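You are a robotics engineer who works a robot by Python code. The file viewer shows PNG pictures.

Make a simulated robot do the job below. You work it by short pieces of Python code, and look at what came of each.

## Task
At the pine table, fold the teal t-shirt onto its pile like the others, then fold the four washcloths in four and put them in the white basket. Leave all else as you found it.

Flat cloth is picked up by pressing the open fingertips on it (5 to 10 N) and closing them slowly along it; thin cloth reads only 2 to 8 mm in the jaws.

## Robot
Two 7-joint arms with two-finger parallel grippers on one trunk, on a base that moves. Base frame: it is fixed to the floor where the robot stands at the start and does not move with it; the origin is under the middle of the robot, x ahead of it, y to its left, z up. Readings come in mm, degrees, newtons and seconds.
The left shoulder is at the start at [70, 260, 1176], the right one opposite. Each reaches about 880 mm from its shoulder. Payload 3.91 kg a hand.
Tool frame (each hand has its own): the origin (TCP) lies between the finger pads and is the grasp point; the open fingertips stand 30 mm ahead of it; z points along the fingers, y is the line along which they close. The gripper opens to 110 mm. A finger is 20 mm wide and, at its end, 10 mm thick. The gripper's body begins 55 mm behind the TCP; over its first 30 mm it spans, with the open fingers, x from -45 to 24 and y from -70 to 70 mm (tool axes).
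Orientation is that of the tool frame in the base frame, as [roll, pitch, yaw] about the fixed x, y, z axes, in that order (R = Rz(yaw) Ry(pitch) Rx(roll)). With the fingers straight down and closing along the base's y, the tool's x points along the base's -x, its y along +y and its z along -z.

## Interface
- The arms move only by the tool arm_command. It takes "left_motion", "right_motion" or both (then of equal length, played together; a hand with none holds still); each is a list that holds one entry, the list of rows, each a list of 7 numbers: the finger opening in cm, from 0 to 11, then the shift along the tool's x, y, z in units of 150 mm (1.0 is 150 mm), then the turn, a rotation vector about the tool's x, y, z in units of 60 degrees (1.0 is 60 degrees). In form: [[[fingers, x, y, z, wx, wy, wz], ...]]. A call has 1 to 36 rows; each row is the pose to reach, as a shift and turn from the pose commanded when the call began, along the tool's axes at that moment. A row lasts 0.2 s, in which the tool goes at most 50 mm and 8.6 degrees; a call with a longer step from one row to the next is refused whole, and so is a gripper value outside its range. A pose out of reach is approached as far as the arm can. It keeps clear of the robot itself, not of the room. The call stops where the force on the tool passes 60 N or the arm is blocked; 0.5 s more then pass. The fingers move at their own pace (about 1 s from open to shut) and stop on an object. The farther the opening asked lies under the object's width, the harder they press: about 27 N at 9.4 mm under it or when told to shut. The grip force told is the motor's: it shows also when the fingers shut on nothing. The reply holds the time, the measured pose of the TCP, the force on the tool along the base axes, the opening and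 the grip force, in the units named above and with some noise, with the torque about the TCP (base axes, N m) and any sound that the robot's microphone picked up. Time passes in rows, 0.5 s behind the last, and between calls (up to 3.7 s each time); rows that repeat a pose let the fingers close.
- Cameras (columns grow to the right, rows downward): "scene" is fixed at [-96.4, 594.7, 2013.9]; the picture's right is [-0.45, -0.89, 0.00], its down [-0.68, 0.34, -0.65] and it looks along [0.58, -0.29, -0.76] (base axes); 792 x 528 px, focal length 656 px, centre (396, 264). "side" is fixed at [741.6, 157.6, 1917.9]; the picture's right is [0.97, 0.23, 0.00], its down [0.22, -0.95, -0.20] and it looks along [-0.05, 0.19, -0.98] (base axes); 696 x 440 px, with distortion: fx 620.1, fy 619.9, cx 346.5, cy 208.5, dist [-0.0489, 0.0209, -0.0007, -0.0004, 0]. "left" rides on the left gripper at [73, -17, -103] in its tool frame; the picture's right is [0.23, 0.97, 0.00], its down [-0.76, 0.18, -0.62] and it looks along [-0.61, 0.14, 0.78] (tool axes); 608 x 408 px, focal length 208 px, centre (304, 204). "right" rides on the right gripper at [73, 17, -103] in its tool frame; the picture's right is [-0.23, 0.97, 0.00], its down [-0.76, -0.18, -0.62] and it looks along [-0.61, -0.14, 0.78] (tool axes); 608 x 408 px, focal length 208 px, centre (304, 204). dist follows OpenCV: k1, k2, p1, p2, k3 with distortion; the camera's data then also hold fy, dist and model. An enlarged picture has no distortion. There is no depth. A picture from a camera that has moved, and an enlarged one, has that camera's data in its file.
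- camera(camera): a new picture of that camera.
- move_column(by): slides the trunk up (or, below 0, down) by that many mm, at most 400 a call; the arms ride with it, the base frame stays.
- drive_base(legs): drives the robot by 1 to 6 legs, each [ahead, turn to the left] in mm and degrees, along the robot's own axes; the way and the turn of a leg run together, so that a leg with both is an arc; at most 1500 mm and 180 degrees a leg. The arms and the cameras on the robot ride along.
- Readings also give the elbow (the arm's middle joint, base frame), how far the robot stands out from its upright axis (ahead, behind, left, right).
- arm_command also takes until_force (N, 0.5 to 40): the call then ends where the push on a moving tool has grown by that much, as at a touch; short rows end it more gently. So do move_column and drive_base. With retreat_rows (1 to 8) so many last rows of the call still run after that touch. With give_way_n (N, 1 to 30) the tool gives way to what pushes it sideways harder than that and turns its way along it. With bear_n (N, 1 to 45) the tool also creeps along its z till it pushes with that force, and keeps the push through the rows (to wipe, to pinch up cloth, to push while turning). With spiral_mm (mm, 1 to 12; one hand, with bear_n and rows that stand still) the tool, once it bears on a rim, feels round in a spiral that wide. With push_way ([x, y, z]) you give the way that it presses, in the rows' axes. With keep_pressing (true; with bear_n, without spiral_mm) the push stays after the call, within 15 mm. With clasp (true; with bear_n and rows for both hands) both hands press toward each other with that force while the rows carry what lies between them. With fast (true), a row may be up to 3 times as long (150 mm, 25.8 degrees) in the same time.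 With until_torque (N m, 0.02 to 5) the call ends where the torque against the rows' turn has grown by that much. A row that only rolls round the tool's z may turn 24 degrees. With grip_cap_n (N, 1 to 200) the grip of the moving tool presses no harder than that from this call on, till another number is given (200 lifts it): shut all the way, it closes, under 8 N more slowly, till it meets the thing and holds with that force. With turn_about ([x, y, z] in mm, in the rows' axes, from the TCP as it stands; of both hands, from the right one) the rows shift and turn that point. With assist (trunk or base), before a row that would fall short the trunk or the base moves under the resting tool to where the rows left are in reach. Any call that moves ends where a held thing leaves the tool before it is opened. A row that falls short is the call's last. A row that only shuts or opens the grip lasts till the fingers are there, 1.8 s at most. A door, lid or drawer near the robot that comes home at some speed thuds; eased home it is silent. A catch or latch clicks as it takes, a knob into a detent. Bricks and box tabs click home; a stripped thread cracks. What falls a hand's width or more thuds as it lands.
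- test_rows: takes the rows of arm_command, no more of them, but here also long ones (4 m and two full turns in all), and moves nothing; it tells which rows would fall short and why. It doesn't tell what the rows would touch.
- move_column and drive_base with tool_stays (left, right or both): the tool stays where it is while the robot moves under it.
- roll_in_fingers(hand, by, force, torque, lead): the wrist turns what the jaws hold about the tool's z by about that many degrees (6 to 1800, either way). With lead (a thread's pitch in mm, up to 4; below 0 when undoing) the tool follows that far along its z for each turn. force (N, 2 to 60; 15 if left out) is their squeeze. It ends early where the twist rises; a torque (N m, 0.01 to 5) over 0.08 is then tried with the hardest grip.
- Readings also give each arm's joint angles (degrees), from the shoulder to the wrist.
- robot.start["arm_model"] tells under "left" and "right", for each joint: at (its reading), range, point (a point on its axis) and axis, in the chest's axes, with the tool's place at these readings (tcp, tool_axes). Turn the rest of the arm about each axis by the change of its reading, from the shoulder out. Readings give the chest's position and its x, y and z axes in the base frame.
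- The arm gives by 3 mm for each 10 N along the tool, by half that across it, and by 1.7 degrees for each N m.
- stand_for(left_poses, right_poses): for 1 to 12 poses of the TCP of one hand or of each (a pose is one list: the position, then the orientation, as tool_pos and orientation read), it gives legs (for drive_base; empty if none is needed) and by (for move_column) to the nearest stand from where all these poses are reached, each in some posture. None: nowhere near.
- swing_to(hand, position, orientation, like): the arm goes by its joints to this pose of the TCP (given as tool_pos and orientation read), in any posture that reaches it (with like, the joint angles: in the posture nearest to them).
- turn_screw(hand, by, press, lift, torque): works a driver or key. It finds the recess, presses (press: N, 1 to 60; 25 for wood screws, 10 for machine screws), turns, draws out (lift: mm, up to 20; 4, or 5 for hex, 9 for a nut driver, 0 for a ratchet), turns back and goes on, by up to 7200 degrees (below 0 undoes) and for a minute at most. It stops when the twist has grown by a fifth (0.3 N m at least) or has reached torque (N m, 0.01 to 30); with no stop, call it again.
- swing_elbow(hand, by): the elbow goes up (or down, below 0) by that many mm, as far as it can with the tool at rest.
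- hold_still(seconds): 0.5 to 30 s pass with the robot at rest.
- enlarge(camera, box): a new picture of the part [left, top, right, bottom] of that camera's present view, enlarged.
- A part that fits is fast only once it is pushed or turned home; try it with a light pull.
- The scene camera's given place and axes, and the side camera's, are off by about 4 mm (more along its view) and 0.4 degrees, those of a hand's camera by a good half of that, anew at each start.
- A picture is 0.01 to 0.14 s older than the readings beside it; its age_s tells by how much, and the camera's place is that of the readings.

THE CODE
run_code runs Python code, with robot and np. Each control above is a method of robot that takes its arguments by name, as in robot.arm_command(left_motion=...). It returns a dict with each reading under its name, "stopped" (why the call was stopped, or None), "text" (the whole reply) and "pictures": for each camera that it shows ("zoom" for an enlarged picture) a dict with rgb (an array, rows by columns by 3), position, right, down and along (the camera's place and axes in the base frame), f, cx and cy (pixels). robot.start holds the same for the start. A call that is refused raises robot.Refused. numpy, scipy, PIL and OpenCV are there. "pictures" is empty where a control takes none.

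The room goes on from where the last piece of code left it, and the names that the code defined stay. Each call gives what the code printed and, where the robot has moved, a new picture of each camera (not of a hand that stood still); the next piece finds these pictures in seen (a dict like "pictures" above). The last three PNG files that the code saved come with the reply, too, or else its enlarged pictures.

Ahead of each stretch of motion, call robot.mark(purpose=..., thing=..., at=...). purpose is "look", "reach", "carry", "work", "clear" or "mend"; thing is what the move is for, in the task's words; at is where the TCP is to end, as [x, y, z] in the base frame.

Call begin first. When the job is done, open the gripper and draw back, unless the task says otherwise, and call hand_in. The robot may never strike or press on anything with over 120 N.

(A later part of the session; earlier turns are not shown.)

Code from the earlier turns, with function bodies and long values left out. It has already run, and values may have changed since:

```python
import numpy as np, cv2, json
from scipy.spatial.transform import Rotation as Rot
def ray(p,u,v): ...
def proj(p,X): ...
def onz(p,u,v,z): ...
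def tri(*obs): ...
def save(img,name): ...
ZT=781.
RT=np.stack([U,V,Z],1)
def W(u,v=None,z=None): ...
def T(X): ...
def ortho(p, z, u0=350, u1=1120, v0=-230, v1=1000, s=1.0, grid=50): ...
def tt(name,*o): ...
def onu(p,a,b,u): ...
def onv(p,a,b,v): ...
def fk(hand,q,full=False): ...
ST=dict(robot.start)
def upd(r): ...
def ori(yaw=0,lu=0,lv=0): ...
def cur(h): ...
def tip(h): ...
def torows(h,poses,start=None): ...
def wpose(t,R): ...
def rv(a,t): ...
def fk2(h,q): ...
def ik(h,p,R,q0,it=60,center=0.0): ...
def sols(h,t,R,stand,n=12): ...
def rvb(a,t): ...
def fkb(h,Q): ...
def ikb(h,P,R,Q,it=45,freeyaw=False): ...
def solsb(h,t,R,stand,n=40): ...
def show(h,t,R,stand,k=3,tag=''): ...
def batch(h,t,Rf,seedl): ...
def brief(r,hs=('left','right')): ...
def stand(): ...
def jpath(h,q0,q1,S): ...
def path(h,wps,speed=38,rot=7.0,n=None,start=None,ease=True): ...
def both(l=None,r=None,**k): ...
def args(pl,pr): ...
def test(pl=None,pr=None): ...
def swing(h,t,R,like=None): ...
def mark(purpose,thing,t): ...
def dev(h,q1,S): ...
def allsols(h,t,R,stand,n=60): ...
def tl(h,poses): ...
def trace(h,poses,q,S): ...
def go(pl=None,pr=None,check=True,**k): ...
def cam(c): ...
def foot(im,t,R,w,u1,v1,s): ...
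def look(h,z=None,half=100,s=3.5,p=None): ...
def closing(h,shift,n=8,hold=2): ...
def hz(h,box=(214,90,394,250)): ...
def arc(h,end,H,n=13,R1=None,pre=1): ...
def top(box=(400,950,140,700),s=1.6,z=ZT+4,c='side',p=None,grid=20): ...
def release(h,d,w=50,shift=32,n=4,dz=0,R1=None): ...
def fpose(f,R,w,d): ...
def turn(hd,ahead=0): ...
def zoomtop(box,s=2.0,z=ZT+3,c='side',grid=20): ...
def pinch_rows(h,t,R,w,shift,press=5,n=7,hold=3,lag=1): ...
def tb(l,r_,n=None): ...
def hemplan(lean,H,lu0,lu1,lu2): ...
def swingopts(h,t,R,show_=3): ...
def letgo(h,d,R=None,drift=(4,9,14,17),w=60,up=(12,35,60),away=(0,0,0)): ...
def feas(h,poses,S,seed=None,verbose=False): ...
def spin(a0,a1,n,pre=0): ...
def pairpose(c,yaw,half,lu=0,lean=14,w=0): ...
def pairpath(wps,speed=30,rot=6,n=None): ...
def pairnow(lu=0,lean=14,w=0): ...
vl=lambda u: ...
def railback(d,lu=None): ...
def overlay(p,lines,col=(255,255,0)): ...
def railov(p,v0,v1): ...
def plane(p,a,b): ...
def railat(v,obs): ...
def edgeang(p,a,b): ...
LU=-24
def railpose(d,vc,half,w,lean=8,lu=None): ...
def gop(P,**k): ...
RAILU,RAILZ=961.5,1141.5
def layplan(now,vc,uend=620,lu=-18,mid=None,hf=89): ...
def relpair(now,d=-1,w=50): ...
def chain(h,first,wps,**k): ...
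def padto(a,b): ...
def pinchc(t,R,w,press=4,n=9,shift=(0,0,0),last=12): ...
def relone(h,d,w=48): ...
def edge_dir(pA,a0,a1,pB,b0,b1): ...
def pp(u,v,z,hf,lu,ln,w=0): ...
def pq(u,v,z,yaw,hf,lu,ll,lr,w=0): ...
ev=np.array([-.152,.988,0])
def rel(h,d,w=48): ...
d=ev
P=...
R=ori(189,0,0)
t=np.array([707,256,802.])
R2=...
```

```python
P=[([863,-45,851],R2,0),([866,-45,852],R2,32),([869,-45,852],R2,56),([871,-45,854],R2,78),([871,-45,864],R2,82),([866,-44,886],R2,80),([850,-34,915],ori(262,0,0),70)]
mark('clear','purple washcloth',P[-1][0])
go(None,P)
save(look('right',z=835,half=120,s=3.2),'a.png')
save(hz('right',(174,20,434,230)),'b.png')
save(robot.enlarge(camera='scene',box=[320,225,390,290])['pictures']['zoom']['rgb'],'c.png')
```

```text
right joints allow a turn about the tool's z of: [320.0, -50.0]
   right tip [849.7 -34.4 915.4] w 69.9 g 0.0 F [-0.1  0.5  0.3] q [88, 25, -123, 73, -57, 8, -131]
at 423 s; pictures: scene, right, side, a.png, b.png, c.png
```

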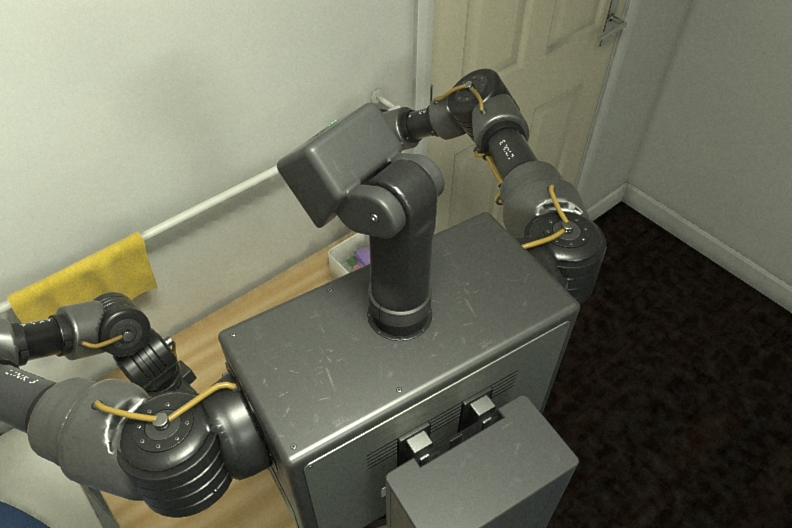

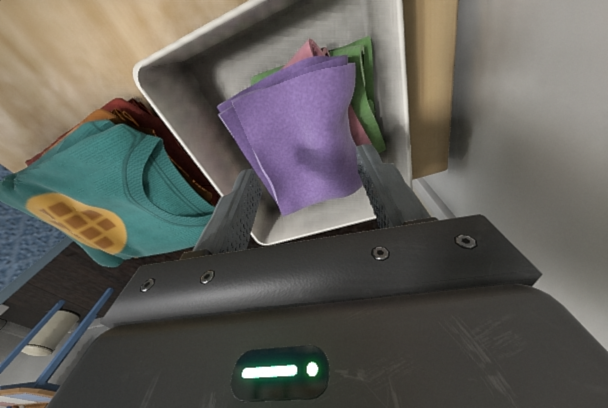

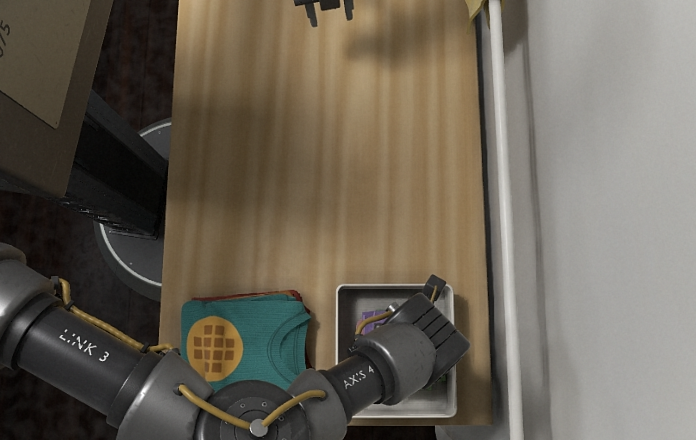

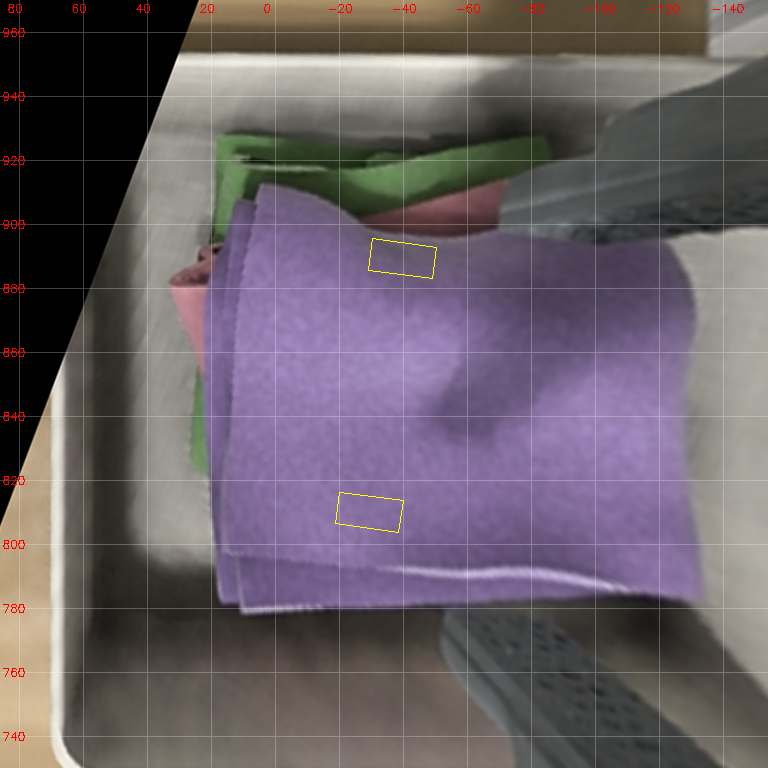

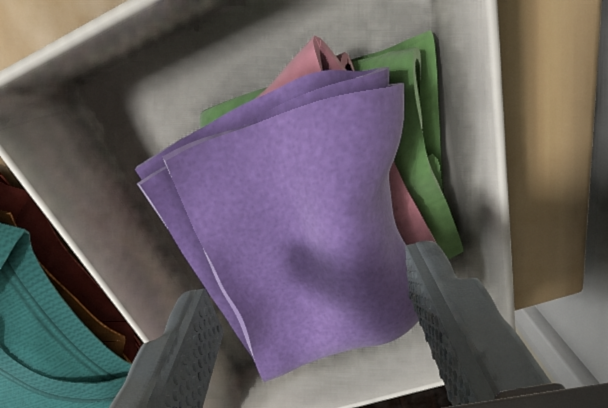

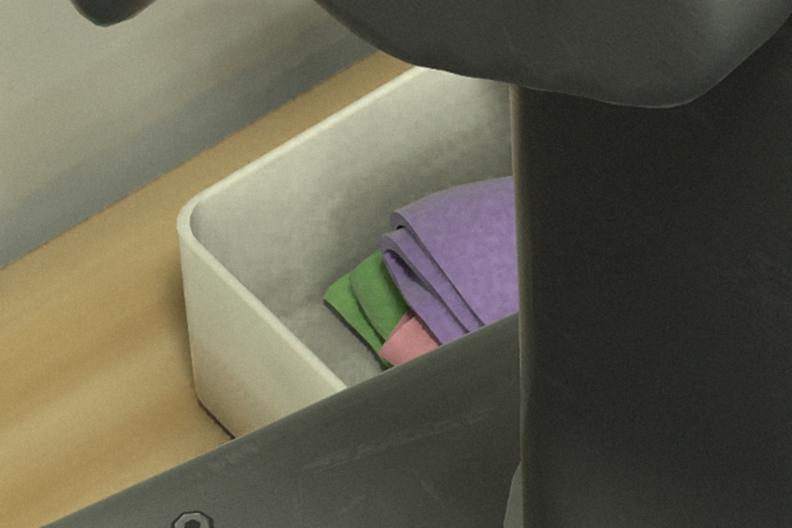

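```python
pk_r=robot.enlarge(camera='right',box=[174,20,434,230])['pictures']['zoom'];pk_c=robot.enlarge(camera='scene',box=[320,225,390,290])['pictures']['zoom']
tt('purple far-left top',(pk_r,403,86),(pk_c,397,212))
tt('purple far-left low',(pk_r,388,70),(pk_c,385,238))
tt('green corner',(pk_r,433,32),(pk_c,325,297))
tt('pink corner',(pk_r,316,38),(pk_c,380,355))
pz=robot.enlarge(camera='scene',box=[0,215,175,355])['pictures']['zoom'];save(railov(pz,435,665),'a.png');pyel=pz
for hd in (8,12,16,20):
    S=(311,336,1362.5,hd)
    P=[railpose(52,550,88,48),railpose(-6,550,88,48),pairpose([865,535,1215],0,89,-22,8),pairpose([805,440,1020],0,89,-16,8),pairpose([640,400,799],0,89,-18,8),pairpose([640,360,799],0,89,-18,8)]
    print(hd,feas('left',[p[0] for p in P],S,seed=[75,15,-110,90,-55,-10,90]),feas('right',[p[1] for p in P],S,seed=[75,15,-110,90,-55,-10,60]))
```

```text
purple far-left top [911.   3. 841.] [1.6, 1.6]
purple far-left low [907.  10. 839.] [1.4, 1.4]
green corner [939.  12. 784.] [1.5, 1.5]
pink corner [882.  31. 823.] [1.0, 1.0]
8 [27, 29, 25, 28, 31, 34] [17, 17, 19, 25, 18, 21]
12 [28, 30, 27, 29, 34, 34] [22, 22, 23, 24, 16, 19]
16 [29, 30, 28, 29, 34, 34] [23, 23, 25, 22, 14, 17]
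20 [29, 31, 28, 29, 34, 31] [23, 23, 24, 19, 12, 13]
at 423 s; pictures: a.png
```

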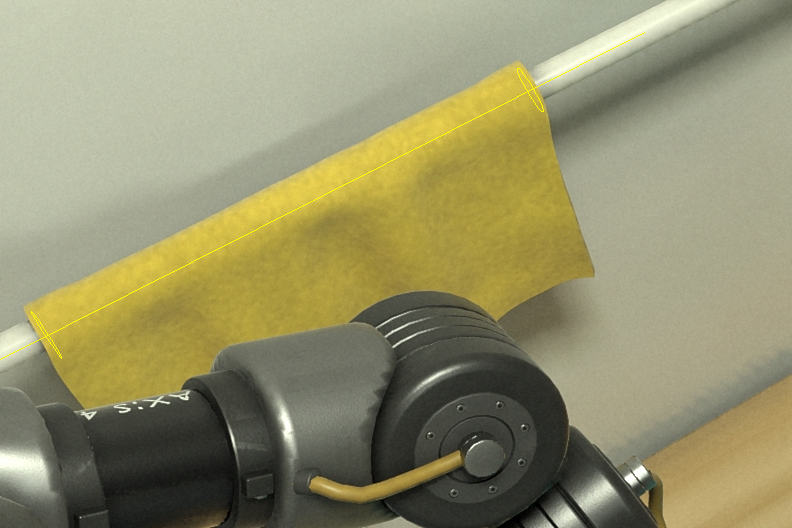

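```python
def tp(p): return list(W(p[0]-30*p[1][:,2]))+list(Rot.from_matrix(RT@p[1]).as_euler('xyz',degrees=True))
PP=[railpose(52,550,88,48),railpose(-6,550,88,48)]
r=robot.stand_for(left_poses=[[float(x) for x in tp(p[0])] for p in PP],right_poses=[[float(x) for x in tp(p[1])] for p in PP]);print(r['text'])
for hd in (-8.7,0,4,9):
    S=(311,336,1362.5,hd);print(hd,feas('right',[p[1] for p in PP],S,seed=[100,5,-110,80,-60,0,60]))
S=(311,336,1362.5,9)
trace('left',[pairpose([850,540,1205],0,92,-22,8)[0]]+[p[0] for p in PP],[114,18,-109,99,-67,-3,90],S)
trace('right',[pairpose([850,540,1205],0,92,-22,8)[1]]+[p[1] for p in PP],[108,14,-102,86,-66,0,65],S)
```

```text
legs: [[75.0, 0.0], [0.0, 15.0]]
by: 0.0
-8.7 [-9, -9]
0 [6, 5]
4 [12, 11]
9 [18, 18]
    [ 850.  632. 1205.] err [0.] m [25.] [121, 37, -114, 111, -59, 4, 66] [ 587.  848. 1515.]
    [ 940.  638. 1189.] err [0.] m [29.] [114, 29, -116, 90, -55, 7, 55] [ 629.  812. 1493.]
    [ 964.  638. 1136.] err [0.] m [32.] [107, 27, -115, 83, -52, 4, 50] [ 650.  802. 1454.]
    [ 850.  448. 1205.] err [0.] m [21.] [122, -2, -111, 99, -63, 5, 111] [ 735.  185. 1554.]
    [ 940.  462. 1189.] err [0.] m [18.] [117, -5, -117, 78, -60, 7, 95] [ 748.  205. 1517.]
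    [ 964.  462. 1136.] err [0.] m [17.] [109, -6, -117, 72, -59, 3, 90] [ 764.  210. 1470.]
at 423 s; pictures: scene, side
```

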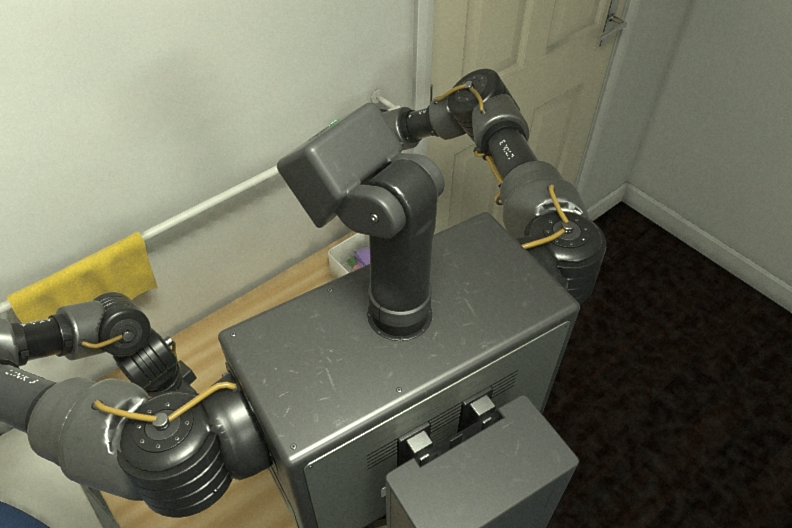

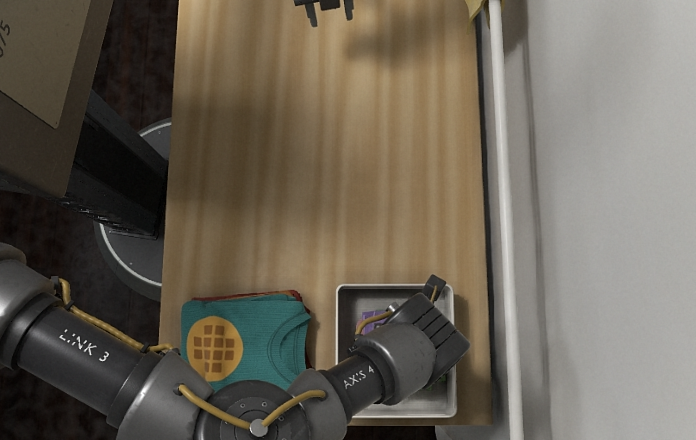

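```python
RY=270
def pairpose(c,yaw,half,lu=0,lean=14,w=0):
    Rz=Rot.from_euler('z',yaw,degrees=True).as_matrix();c=np.array(c,float)
    return (c+Rz@[0,half,0],Rz@ori(270,lu,lean),w),(c-Rz@[0,half,0],Rz@ori(RY,lu,-lean),w)
def about(p,deg):
    S=stand();c=np.array([S[0],S[1],0]);Rz=Rot.from_euler('z',deg,degrees=True).as_matrix();return (c+Rz@(p[0]-c),Rz@p[1],p[2])
DH=16
L,Rr=[about(p,-DH) for p in pairpose([845,540,1205],0,94,-22,8,48)]
print(L[0].round(),Rr[0].round())
wl=[([815,505,985],ori(272,-10,6),50),([850,485,1100],ori(262,-18,10),48),L]
wr=[([835,30,1000],ori(260,-6,-2),60),([842,160,1125],ori(256,-16,-3),50),Rr]
pl=path('left',wl,start=(*cur('left'),50));pr=path('right',wr,start=(*cur('right'),70));n=max(len(pl),len(pr))
pl=path('left',wl,start=(*cur('left'),50),n=n);pr=path('right',wr,start=(*cur('right'),70),n=n)
mark('reach','yellow washcloth',railback(-6)+[0,462,0])
go(pl,pr)
pk_s=robot.enlarge(camera='side',box=[325,275,470,425])['pictures']['zoom']
turn(-8.7+DH)
save(zoomtop((740,950,-160,70),s=3.2,z=835),'a.png')
```

```text
[ 907.  475. 1205.] [ 855.  295. 1205.]
   left joints allow a turn about the tool's z of: [240.0, -110.0] / right joints allow a turn about the tool's z of: [240.0, -110.0]
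   left tip [ 906.6  476.2 1205.8] w 47.7 g 0.1 F [-0.1 -0.4 -0.1] q [116, 41, -105, 113, -68, 2, 66]
   right tip [ 855.4  295.8 1203.8] w 49.8 g 0.1 F [ 0.5 -0.2  0. ] q [117, -3, -104, 97, -71, 2, -72]
   left tip [ 847.2  632.2 1205.3] w 47.7 g 0.0 F [ 0.2 -0.6 -0.2] q [115, 41, -105, 113, -68, 2, 66]
   right tip [ 847.1  443.6 1203.9] w 49.8 g 0.0 F [ 0.3  0.  -0.4] q [117, -3, -104, 97, -71, 2, -72]
[ 312.4  335.4 1363.7    7.1]
at 428 s; pictures: scene, right, left, side, a.png
```

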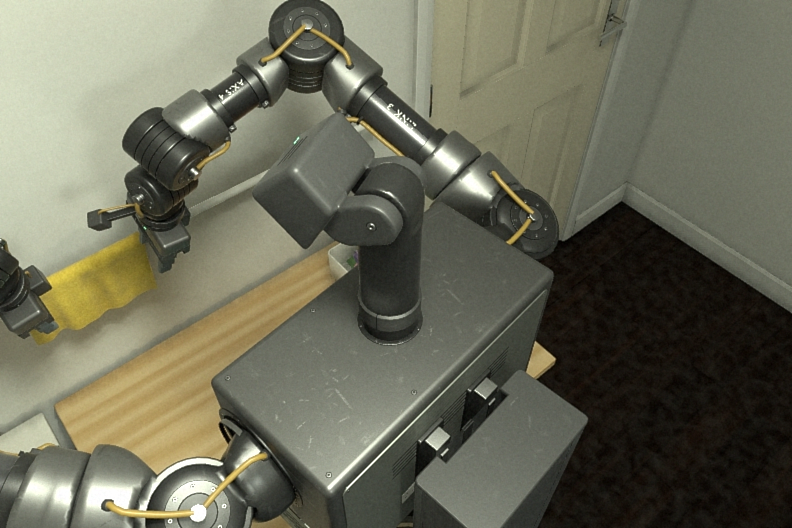

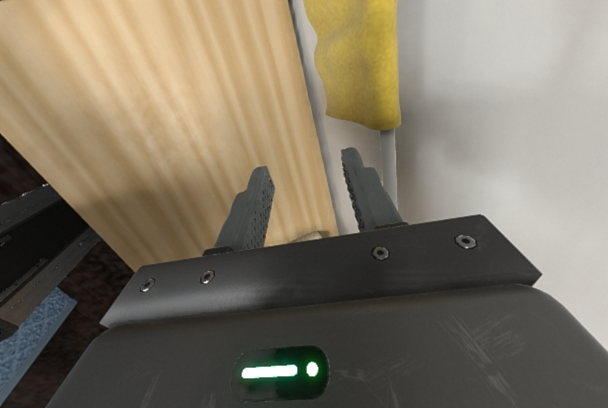

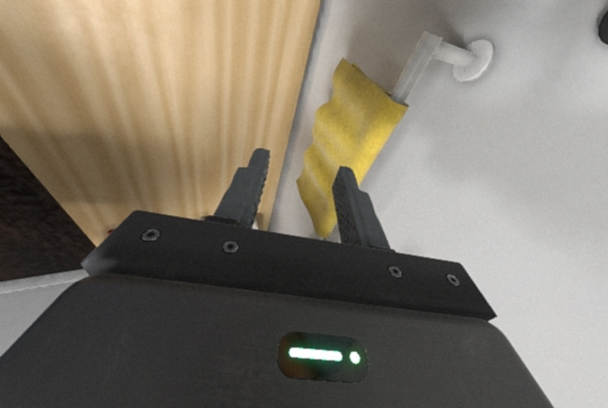

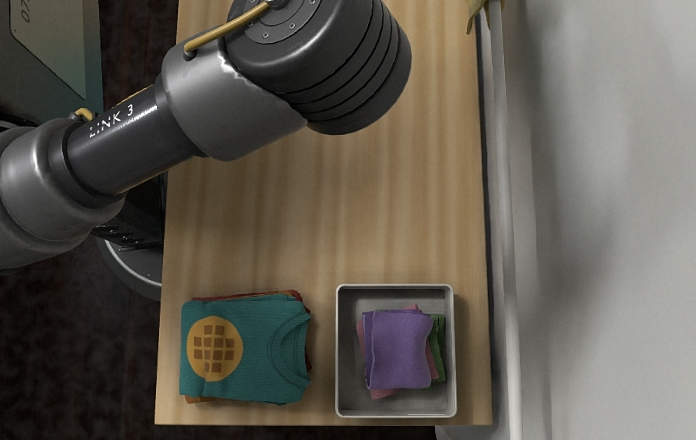

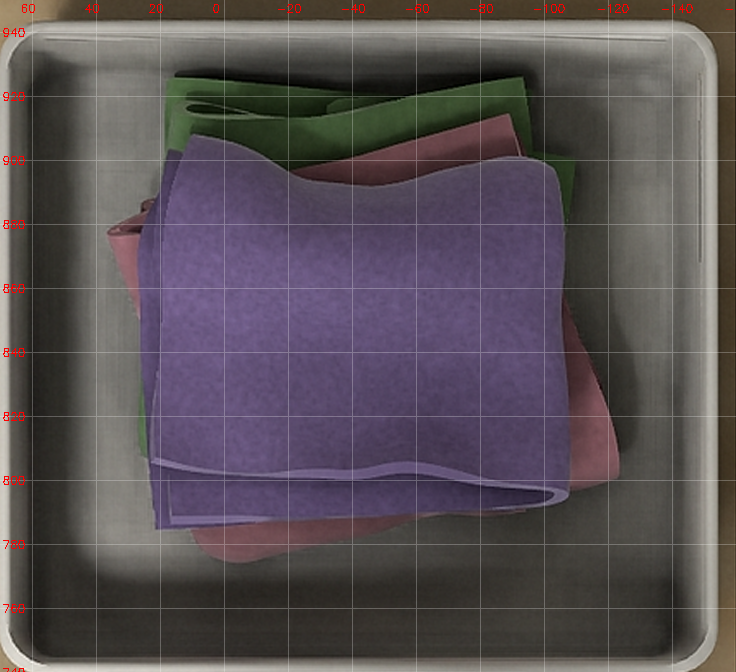

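```python
pl_=cam('left');pr_=cam('right')
print('ends',onu(pl_,397,98,RAILU-6).round(),onu(pr_,389,129,RAILU-6).round())
print('purple crown',[onu(pk_c,512,177,u).round() for u in (860,880,895)])
now=pairnow(-22,8,48);b=railback(52)
pl,pr=pairpath([now,[905,548,1205,0,89,-24,8,48],[b[0],550,b[2],0,88,LU,8,48]],speed=30)
go(pl,pr)
a=railov(cam('left'),435,665);b=railov(cam('right'),435,665);save(np.hstack([a,b]),'a.png')
save(np.hstack([hz('left',(214,20,394,200)),hz('right',(214,90,394,250))]),'b.png')
```

```text
ends [ 956.  672. 1150.] [ 956.  435. 1164.]
purple crown [array([860.,  -4., 895.]), array([880., -19., 867.]), array([895., -30., 847.])]
   left joints allow a turn about the tool's z of: [240.0, -120.0] / right joints allow a turn about the tool's z of: [270.0, -100.0]
   left tip [ 939.7  639.3 1189.7] w 47.7 g 0.1 F [-0.1 -0.5 -0.1] q [110, 34, -106, 91, -63, 3, 52]
   right tip [ 938.9  463.4 1189.6] w 49.8 g 0.1 F [ 0.1  0.4 -0.1] q [113, -7, -110, 74, -65, 4, -90]
at 431 s; pictures: scene, right, left, side, a.png, b.png
```

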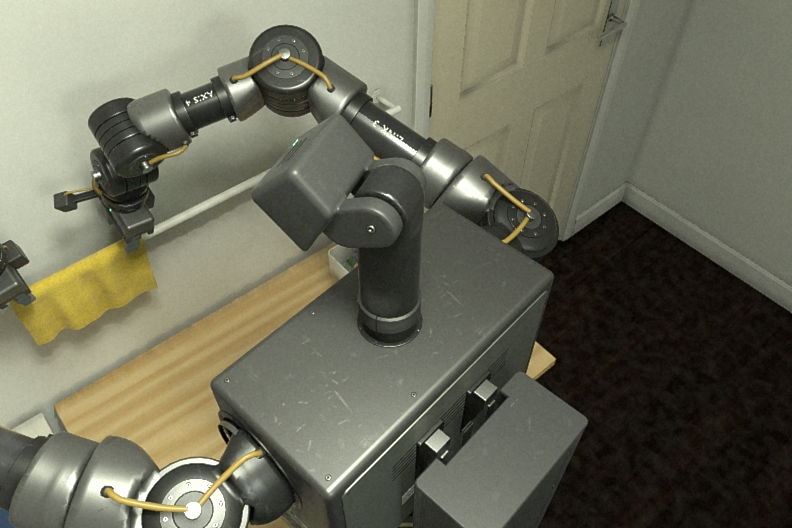

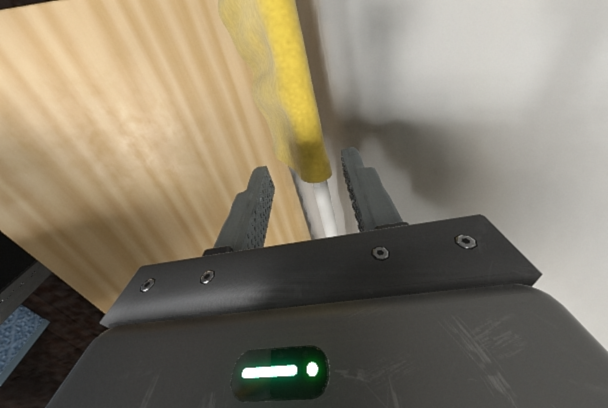

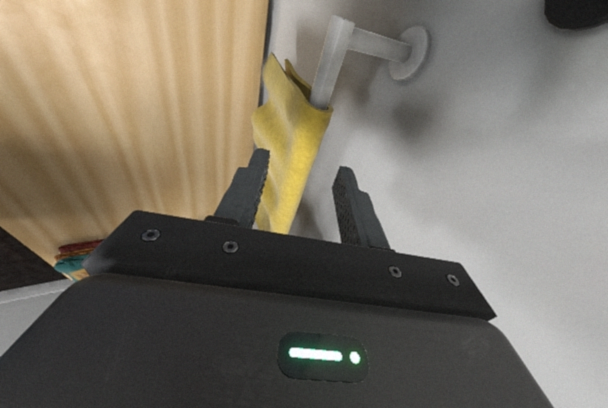

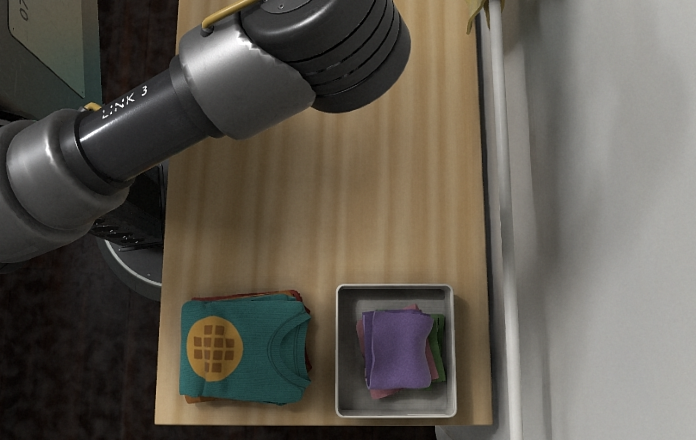

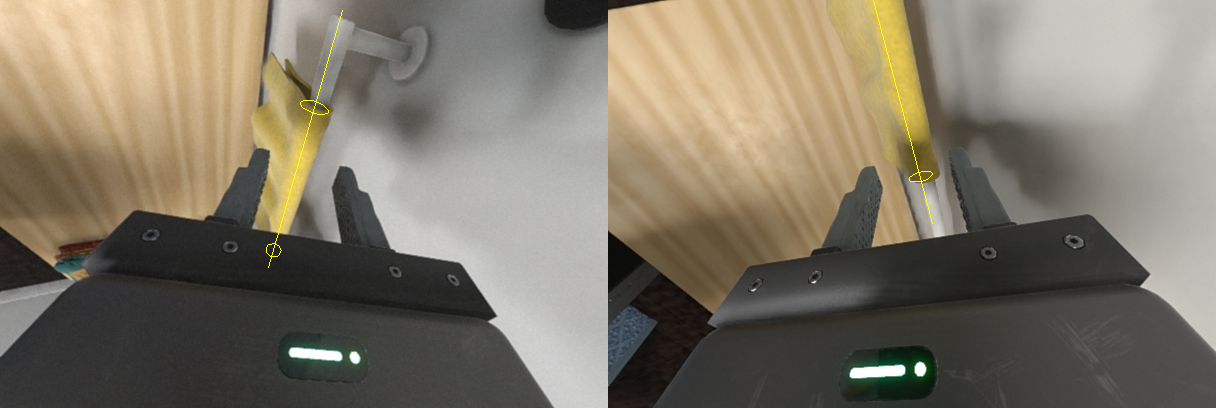

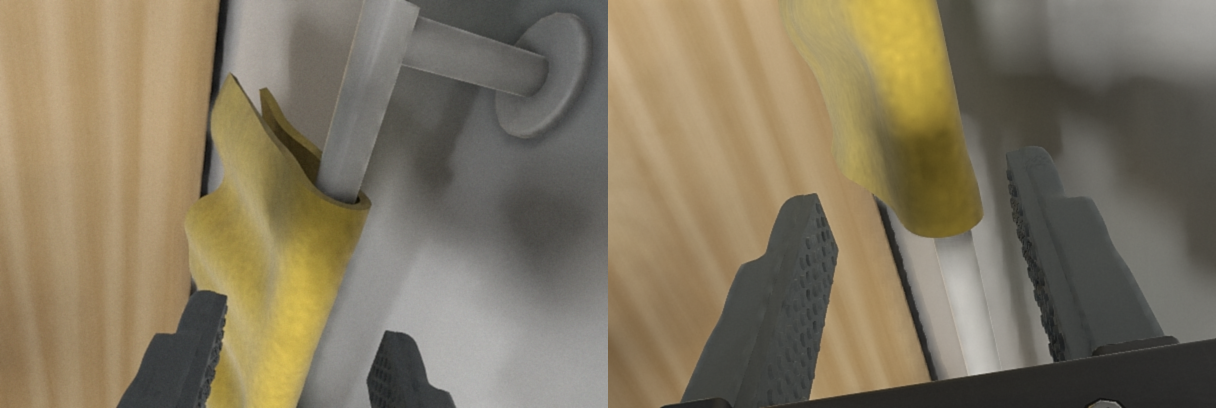

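```python
vc=550
def rp(d,w):
    a,b=railpose(d,vc,88,w);return (a[0]+[.7,0,0],a[1],a[2]),(b[0]+[1.7,0,0],b[1],b[2])
gop([rp(d,w) for d,w in [(42,48),(26,44),(10,40),(-1,36),(-6,34)]])
gop([rp(d,0) for d in (-6,-6,-6,-3,1,5,9,14,20,26)],grip_cap_n=14)
save(np.hstack([hz('left',(214,30,394,230)),hz('right',(214,60,394,260))]),'a.png')
```

```text
left joints allow a turn about the tool's z of: [230.0, -130.0] / right joints allow a turn about the tool's z of: [280.0, -100.0]
   left tip [ 964.1  638.4 1135.5] w 33.3 g 0.1 F [ 0.1 -0.3 -0.2] q [104, 31, -109, 85, -58, 1, 49]
   right tip [ 966.6  461.7 1135.8] w 33.0 g 0.0 F [-0.3  0.5  0.1] q [107, -8, -115, 68, -61, 2, -94]
   left joints allow a turn about the tool's z of: [240.0, -130.0] / right joints allow a turn about the tool's z of: [270.0, -100.0]
   left tip [ 952.   638.1 1165.3] w 10.2 g 12.1 F [ 0.6 -0.2 -0.4] q [107, 32, -107, 88, -61, 2, 50]
   right tip [ 952.7  462.3 1164.9] w 9.9 g 13.1 F [-0.1  0.3 -0.2] q [110, -7, -112, 72, -63, 2, -92]
at 436 s; pictures: scene, right, left, side, a.png
```

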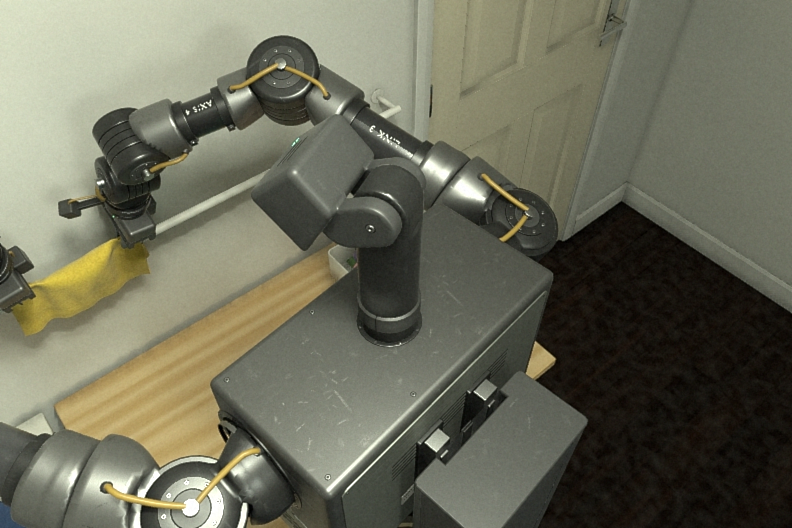

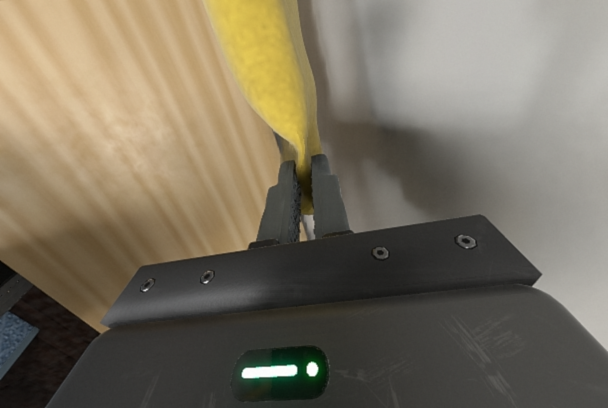

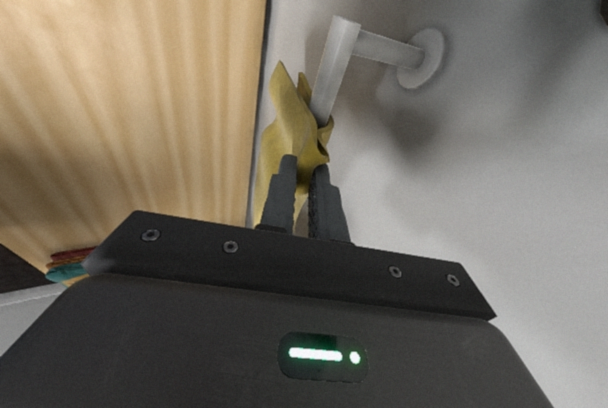

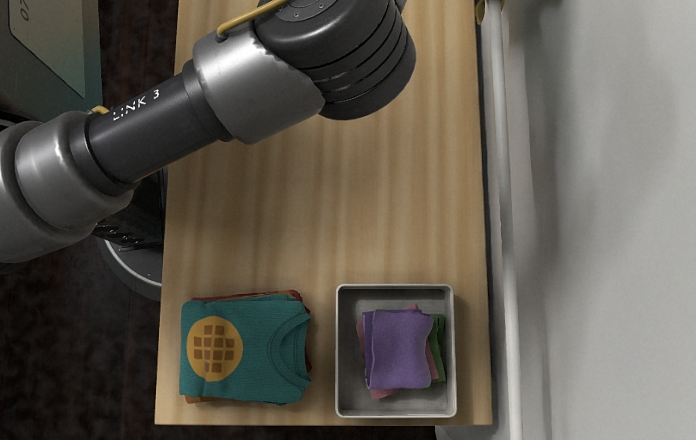

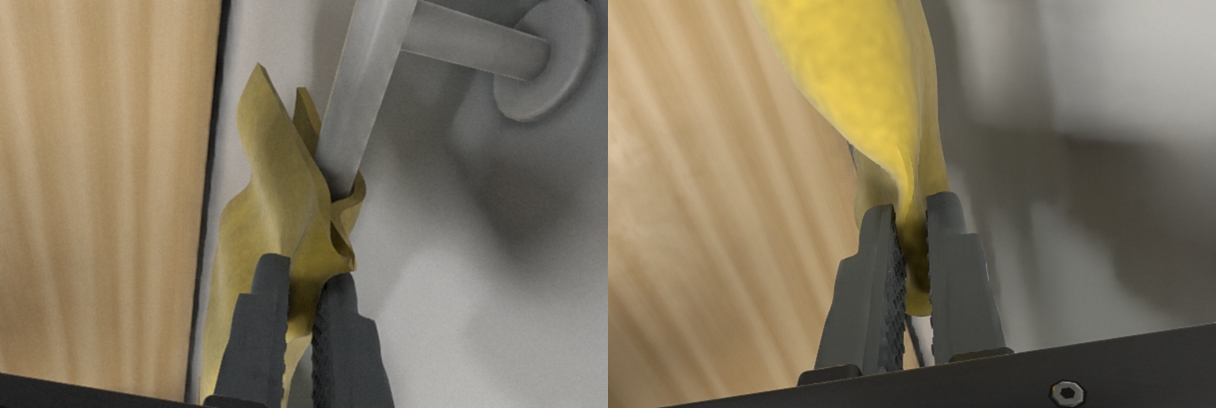

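```python
now=pairnow(LU,8,0)
pl,pr=pairpath([now,[925,548,1225,0,89,LU,8,0],[868,532,1215,4,89,-22,8,0],[818,500,1125,12,89,-18,8,0]],speed=30)
mark('carry','yellow washcloth',[625,147,799])
go(pl,pr,grip_cap_n=200)
turn(-8.7)
print(np.round(pairnow(-18,8,0),1))
save(np.hstack([hz('left',(194,30,414,240)),hz('right',(194,30,414,240))]),'a.png')
```

```text
left joints allow a turn about the tool's z of: [260.0, -80.0] / right joints allow a turn about the tool's z of: [260.0, -90.0]
   left tip [ 798.6  586.4 1125.1] w 5.4 g 27.1 F [ 0.1 -0.1 -0.2] q [107, 34, -106, 123, -70, -10, 93]
   right tip [ 835.3  412.7 1125.5] w 5.1 g 27.0 F [-0.3  0.6  0. ] q [109, 5, -108, 104, -63, -4, -86]
   left tip [ 847.2  448.9 1125.3] w 5.4 g 26.9 F [ 0.1 -0.5 -0.1] q [107, 34, -106, 123, -70, -10, 93]
   right tip [ 837.5  271.5 1125.4] w 5.1 g 26.8 F [-0.3  0.2 -0.4] q [109, 4, -108, 104, -63, -4, -86]
[ 309.2  338.1 1363.8   -8.2]
[ 842.4  360.2 1125.4   -3.1   88.8  -18.     8.     0. ]
at 441 s; pictures: scene, right, left, side, a.png
```

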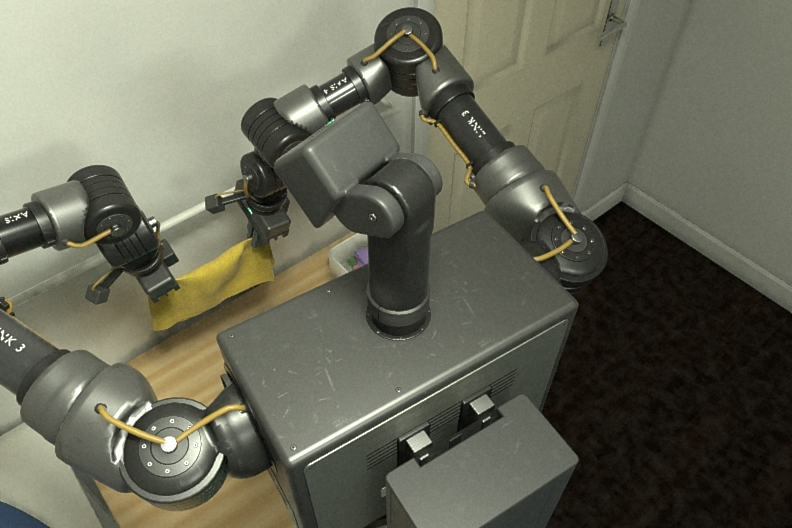

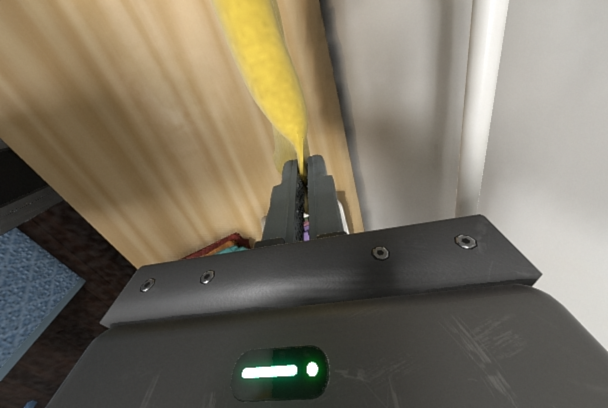

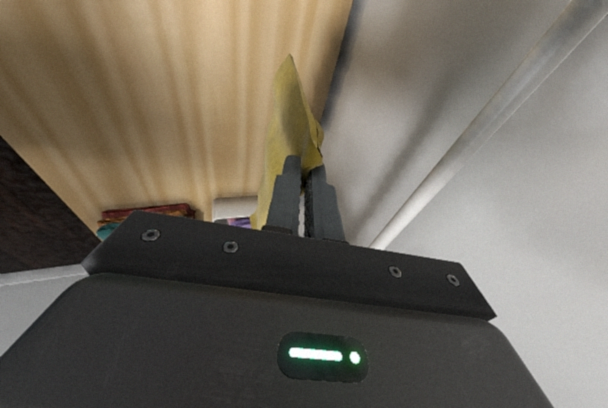

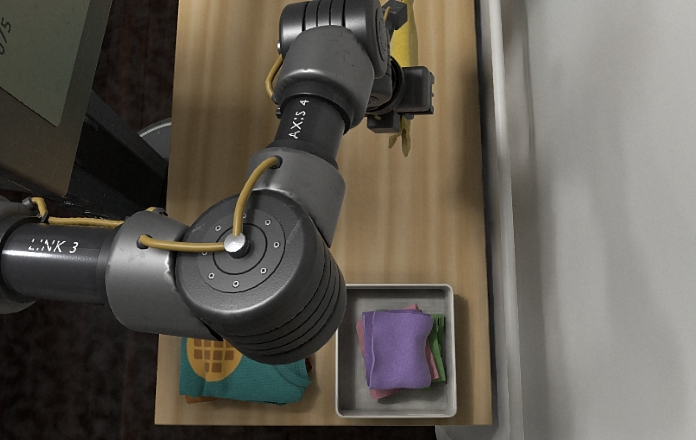

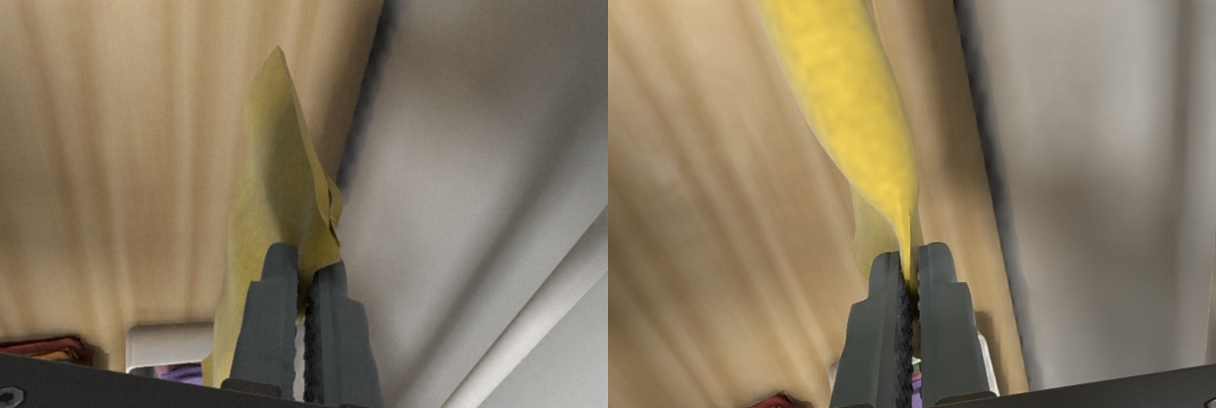

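```python
now=pairnow(-18,8,0);ue=630;vc=236
pl,pr=pairpath([now,[ue+185,270,1015,0,89,-16,8,0],[ue+150,vc,908,0,89,-14,8,0],[ue+110,vc,874,0,89,-14,8,0],[ue+45,vc,835,0,89,-16,8,0],[ue,vc,799,0,89,-18,8,0]],speed=30)
go(pl,pr)
save(top(box=(540,860,60,400),s=2.6),'a.png')
save(np.hstack([hz('left',(214,70,454,230)),hz('right',(154,70,394,230))]),'b.png')
```

```text
left joints allow a turn about the tool's z of: [300.0, -70.0] / right joints allow a turn about the tool's z of: [360.0, -60.0]
   left tip [629.5 326.1 798.7] w 5.4 g 27.1 F [ 0.3 -0.7  0.2] q [61, -2, -126, 106, -66, -56, 118]
   right tip [629.9 147.7 798.8] w 5.1 g 26.7 F [ 0.2  0.3 -0.1] q [61, 28, -124, 115, -31, -56, -125]
at 446 s; pictures: scene, right, left, side, a.png, b.png
```

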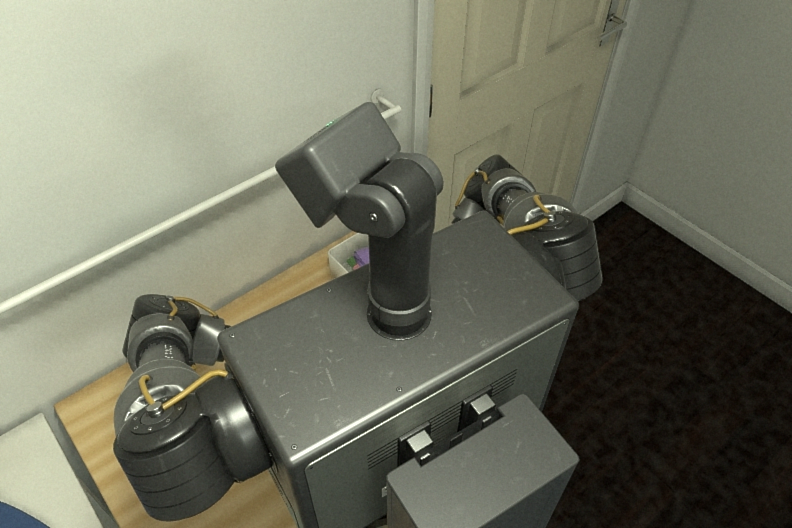

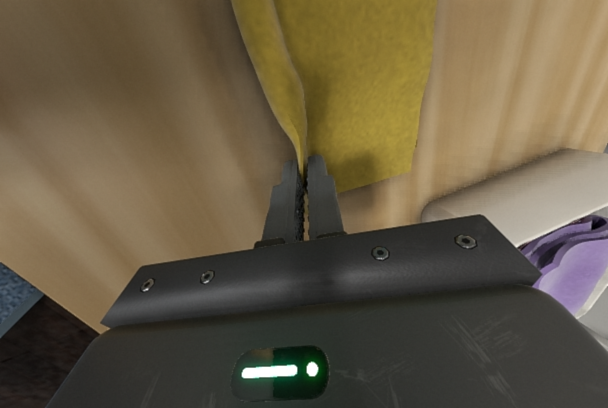

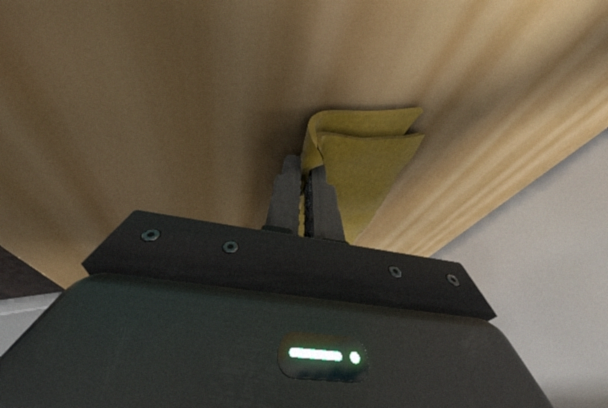

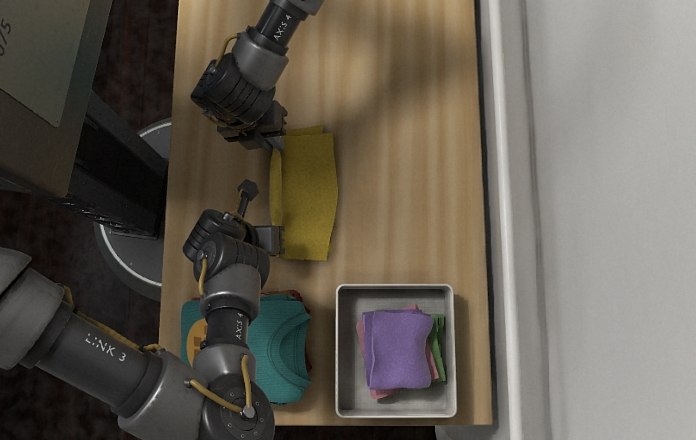

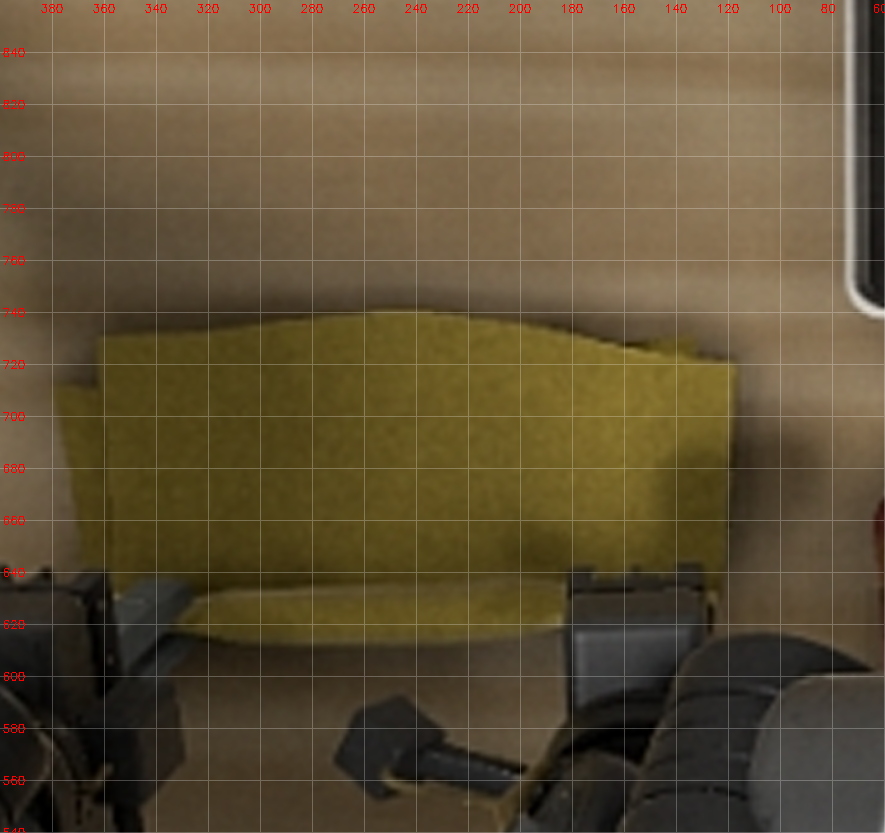

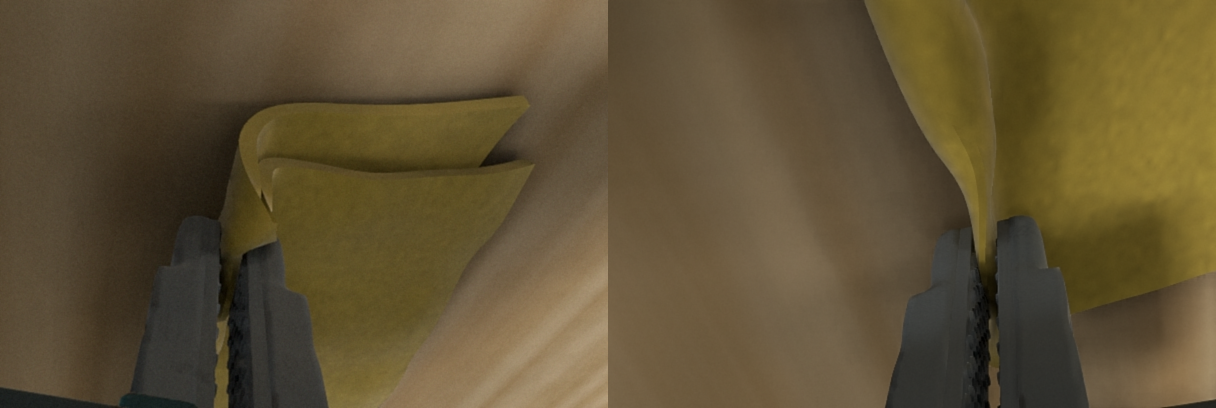

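```python
pq_=robot.enlarge(camera='right',box=[488,180,608,330])['pictures']['zoom'];save((pq_['rgb'].astype(float)*1.3).clip(0,255),'a.png');print(T(pq_['position']).round())
pq_s=robot.enlarge(camera='side',box=[345,295,455,405])['pictures']['zoom'];save((pq_s['rgb'].astype(float)*1.4).clip(0,255),'b.png')
pq_c=robot.enlarge(camera='scene',box=[320,225,390,290])['pictures']['zoom'];save(pq_c['rgb'],'c.png')
```

```text
[604. 201. 939.]
at 446 s; pictures: a.png, b.png, c.png
```

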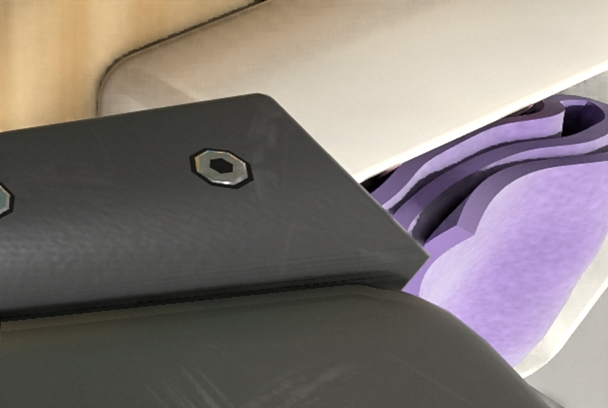

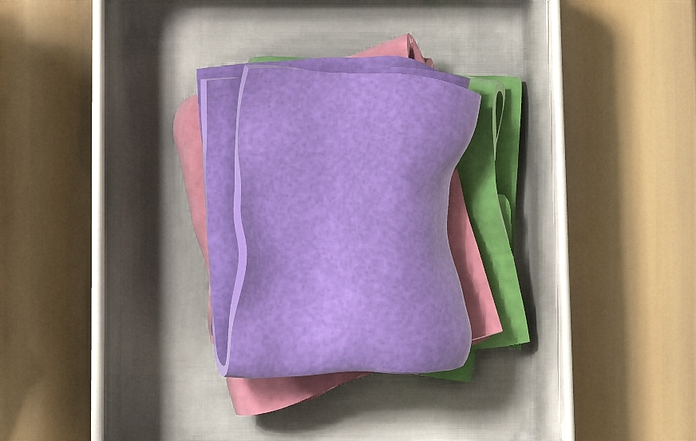

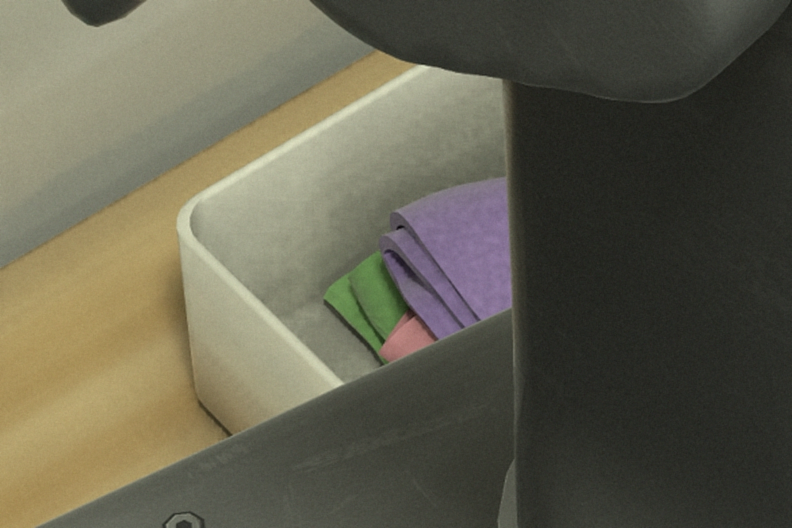

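```python
tt('hem bump',(pq_,462,232),(pq_s,240,258))
tt('top corner',(pq_,603,158),(pq_s,246,68))
tt('low hem',(pq_,390,200),(pq_s,208,260))
for xy in [(590,250),(560,305),(530,350)]:
    print(xy,[onu(pq_,*xy,u).round().tolist() for u in (850,870,885)])
```

```text
hem bump [822. -37. 855.] [29.0, 29.0]
top corner [814.  34. 878.] [16.7, 16.7]
low hem [812. -35. 837.] [33.1, 33.1]
(590, 250) [[850.0, -5.0, 879.0], [870.0, -21.0, 874.0], [885.0, -34.0, 870.0]]
(560, 305) [[850.0, -32.0, 880.0], [870.0, -51.0, 876.0], [885.0, -65.0, 872.0]]
(530, 350) [[850.0, -58.0, 881.0], [870.0, -79.0, 876.0], [885.0, -95.0, 872.0]]
at 446 s; pictures: none, as the robot has not moved
```

```python
now=pairnow(-18,8,0)
P=relpair(now,d=-1,w=50)
pl=[p[0] for p in P];pr=[p[1] for p in P]
wl=[([655,410,895],ori(274,-10,6),56),([700,540,960],ori(280,-4,6),70)]
wr=[([700,85,905],ori(269,-10,-4),40),([850,-30,915],ori(268,-2,0),32),([884,-45,895],ori(268,0,0),30)]
a=chain('left',pl,wl);b=chain('right',pr,wr);n=max(len(a),len(b))-len(pl)
a=chain('left',pl,wl,n=n);b=chain('right',pr,wr,n=n)
mark('mend','purple washcloth',[884,-45,846])
go(a,b)
save(top(box=(540,860,60,400),s=2.6),'a.png')
save(look('right',z=850,half=110,s=3.4),'b.png')
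pfix=robot.enlarge(camera='right',box=[174,20,434,230])['pictures']['zoom'];save(pfix['rgb'],'c.png')
```

```text
left joints allow a turn about the tool's z of: [270.0, -70.0] / right joints allow a turn about the tool's z of: [340.0, -40.0]
   left tip [699.8 541.  960.1] w 68.7 g 0.1 F [ 0.3 -0.3 -0.1] q [90, 43, -122, 136, -60, -27, 103]
   right tip [885.3 -44.3 895. ] w 29.7 g 0.1 F [-0.2  0.3  0.2] q [84, 21, -123, 58, -56, 13, -144]
at 450 s; pictures: scene, right, left, side, a.png, b.png, c.png
```

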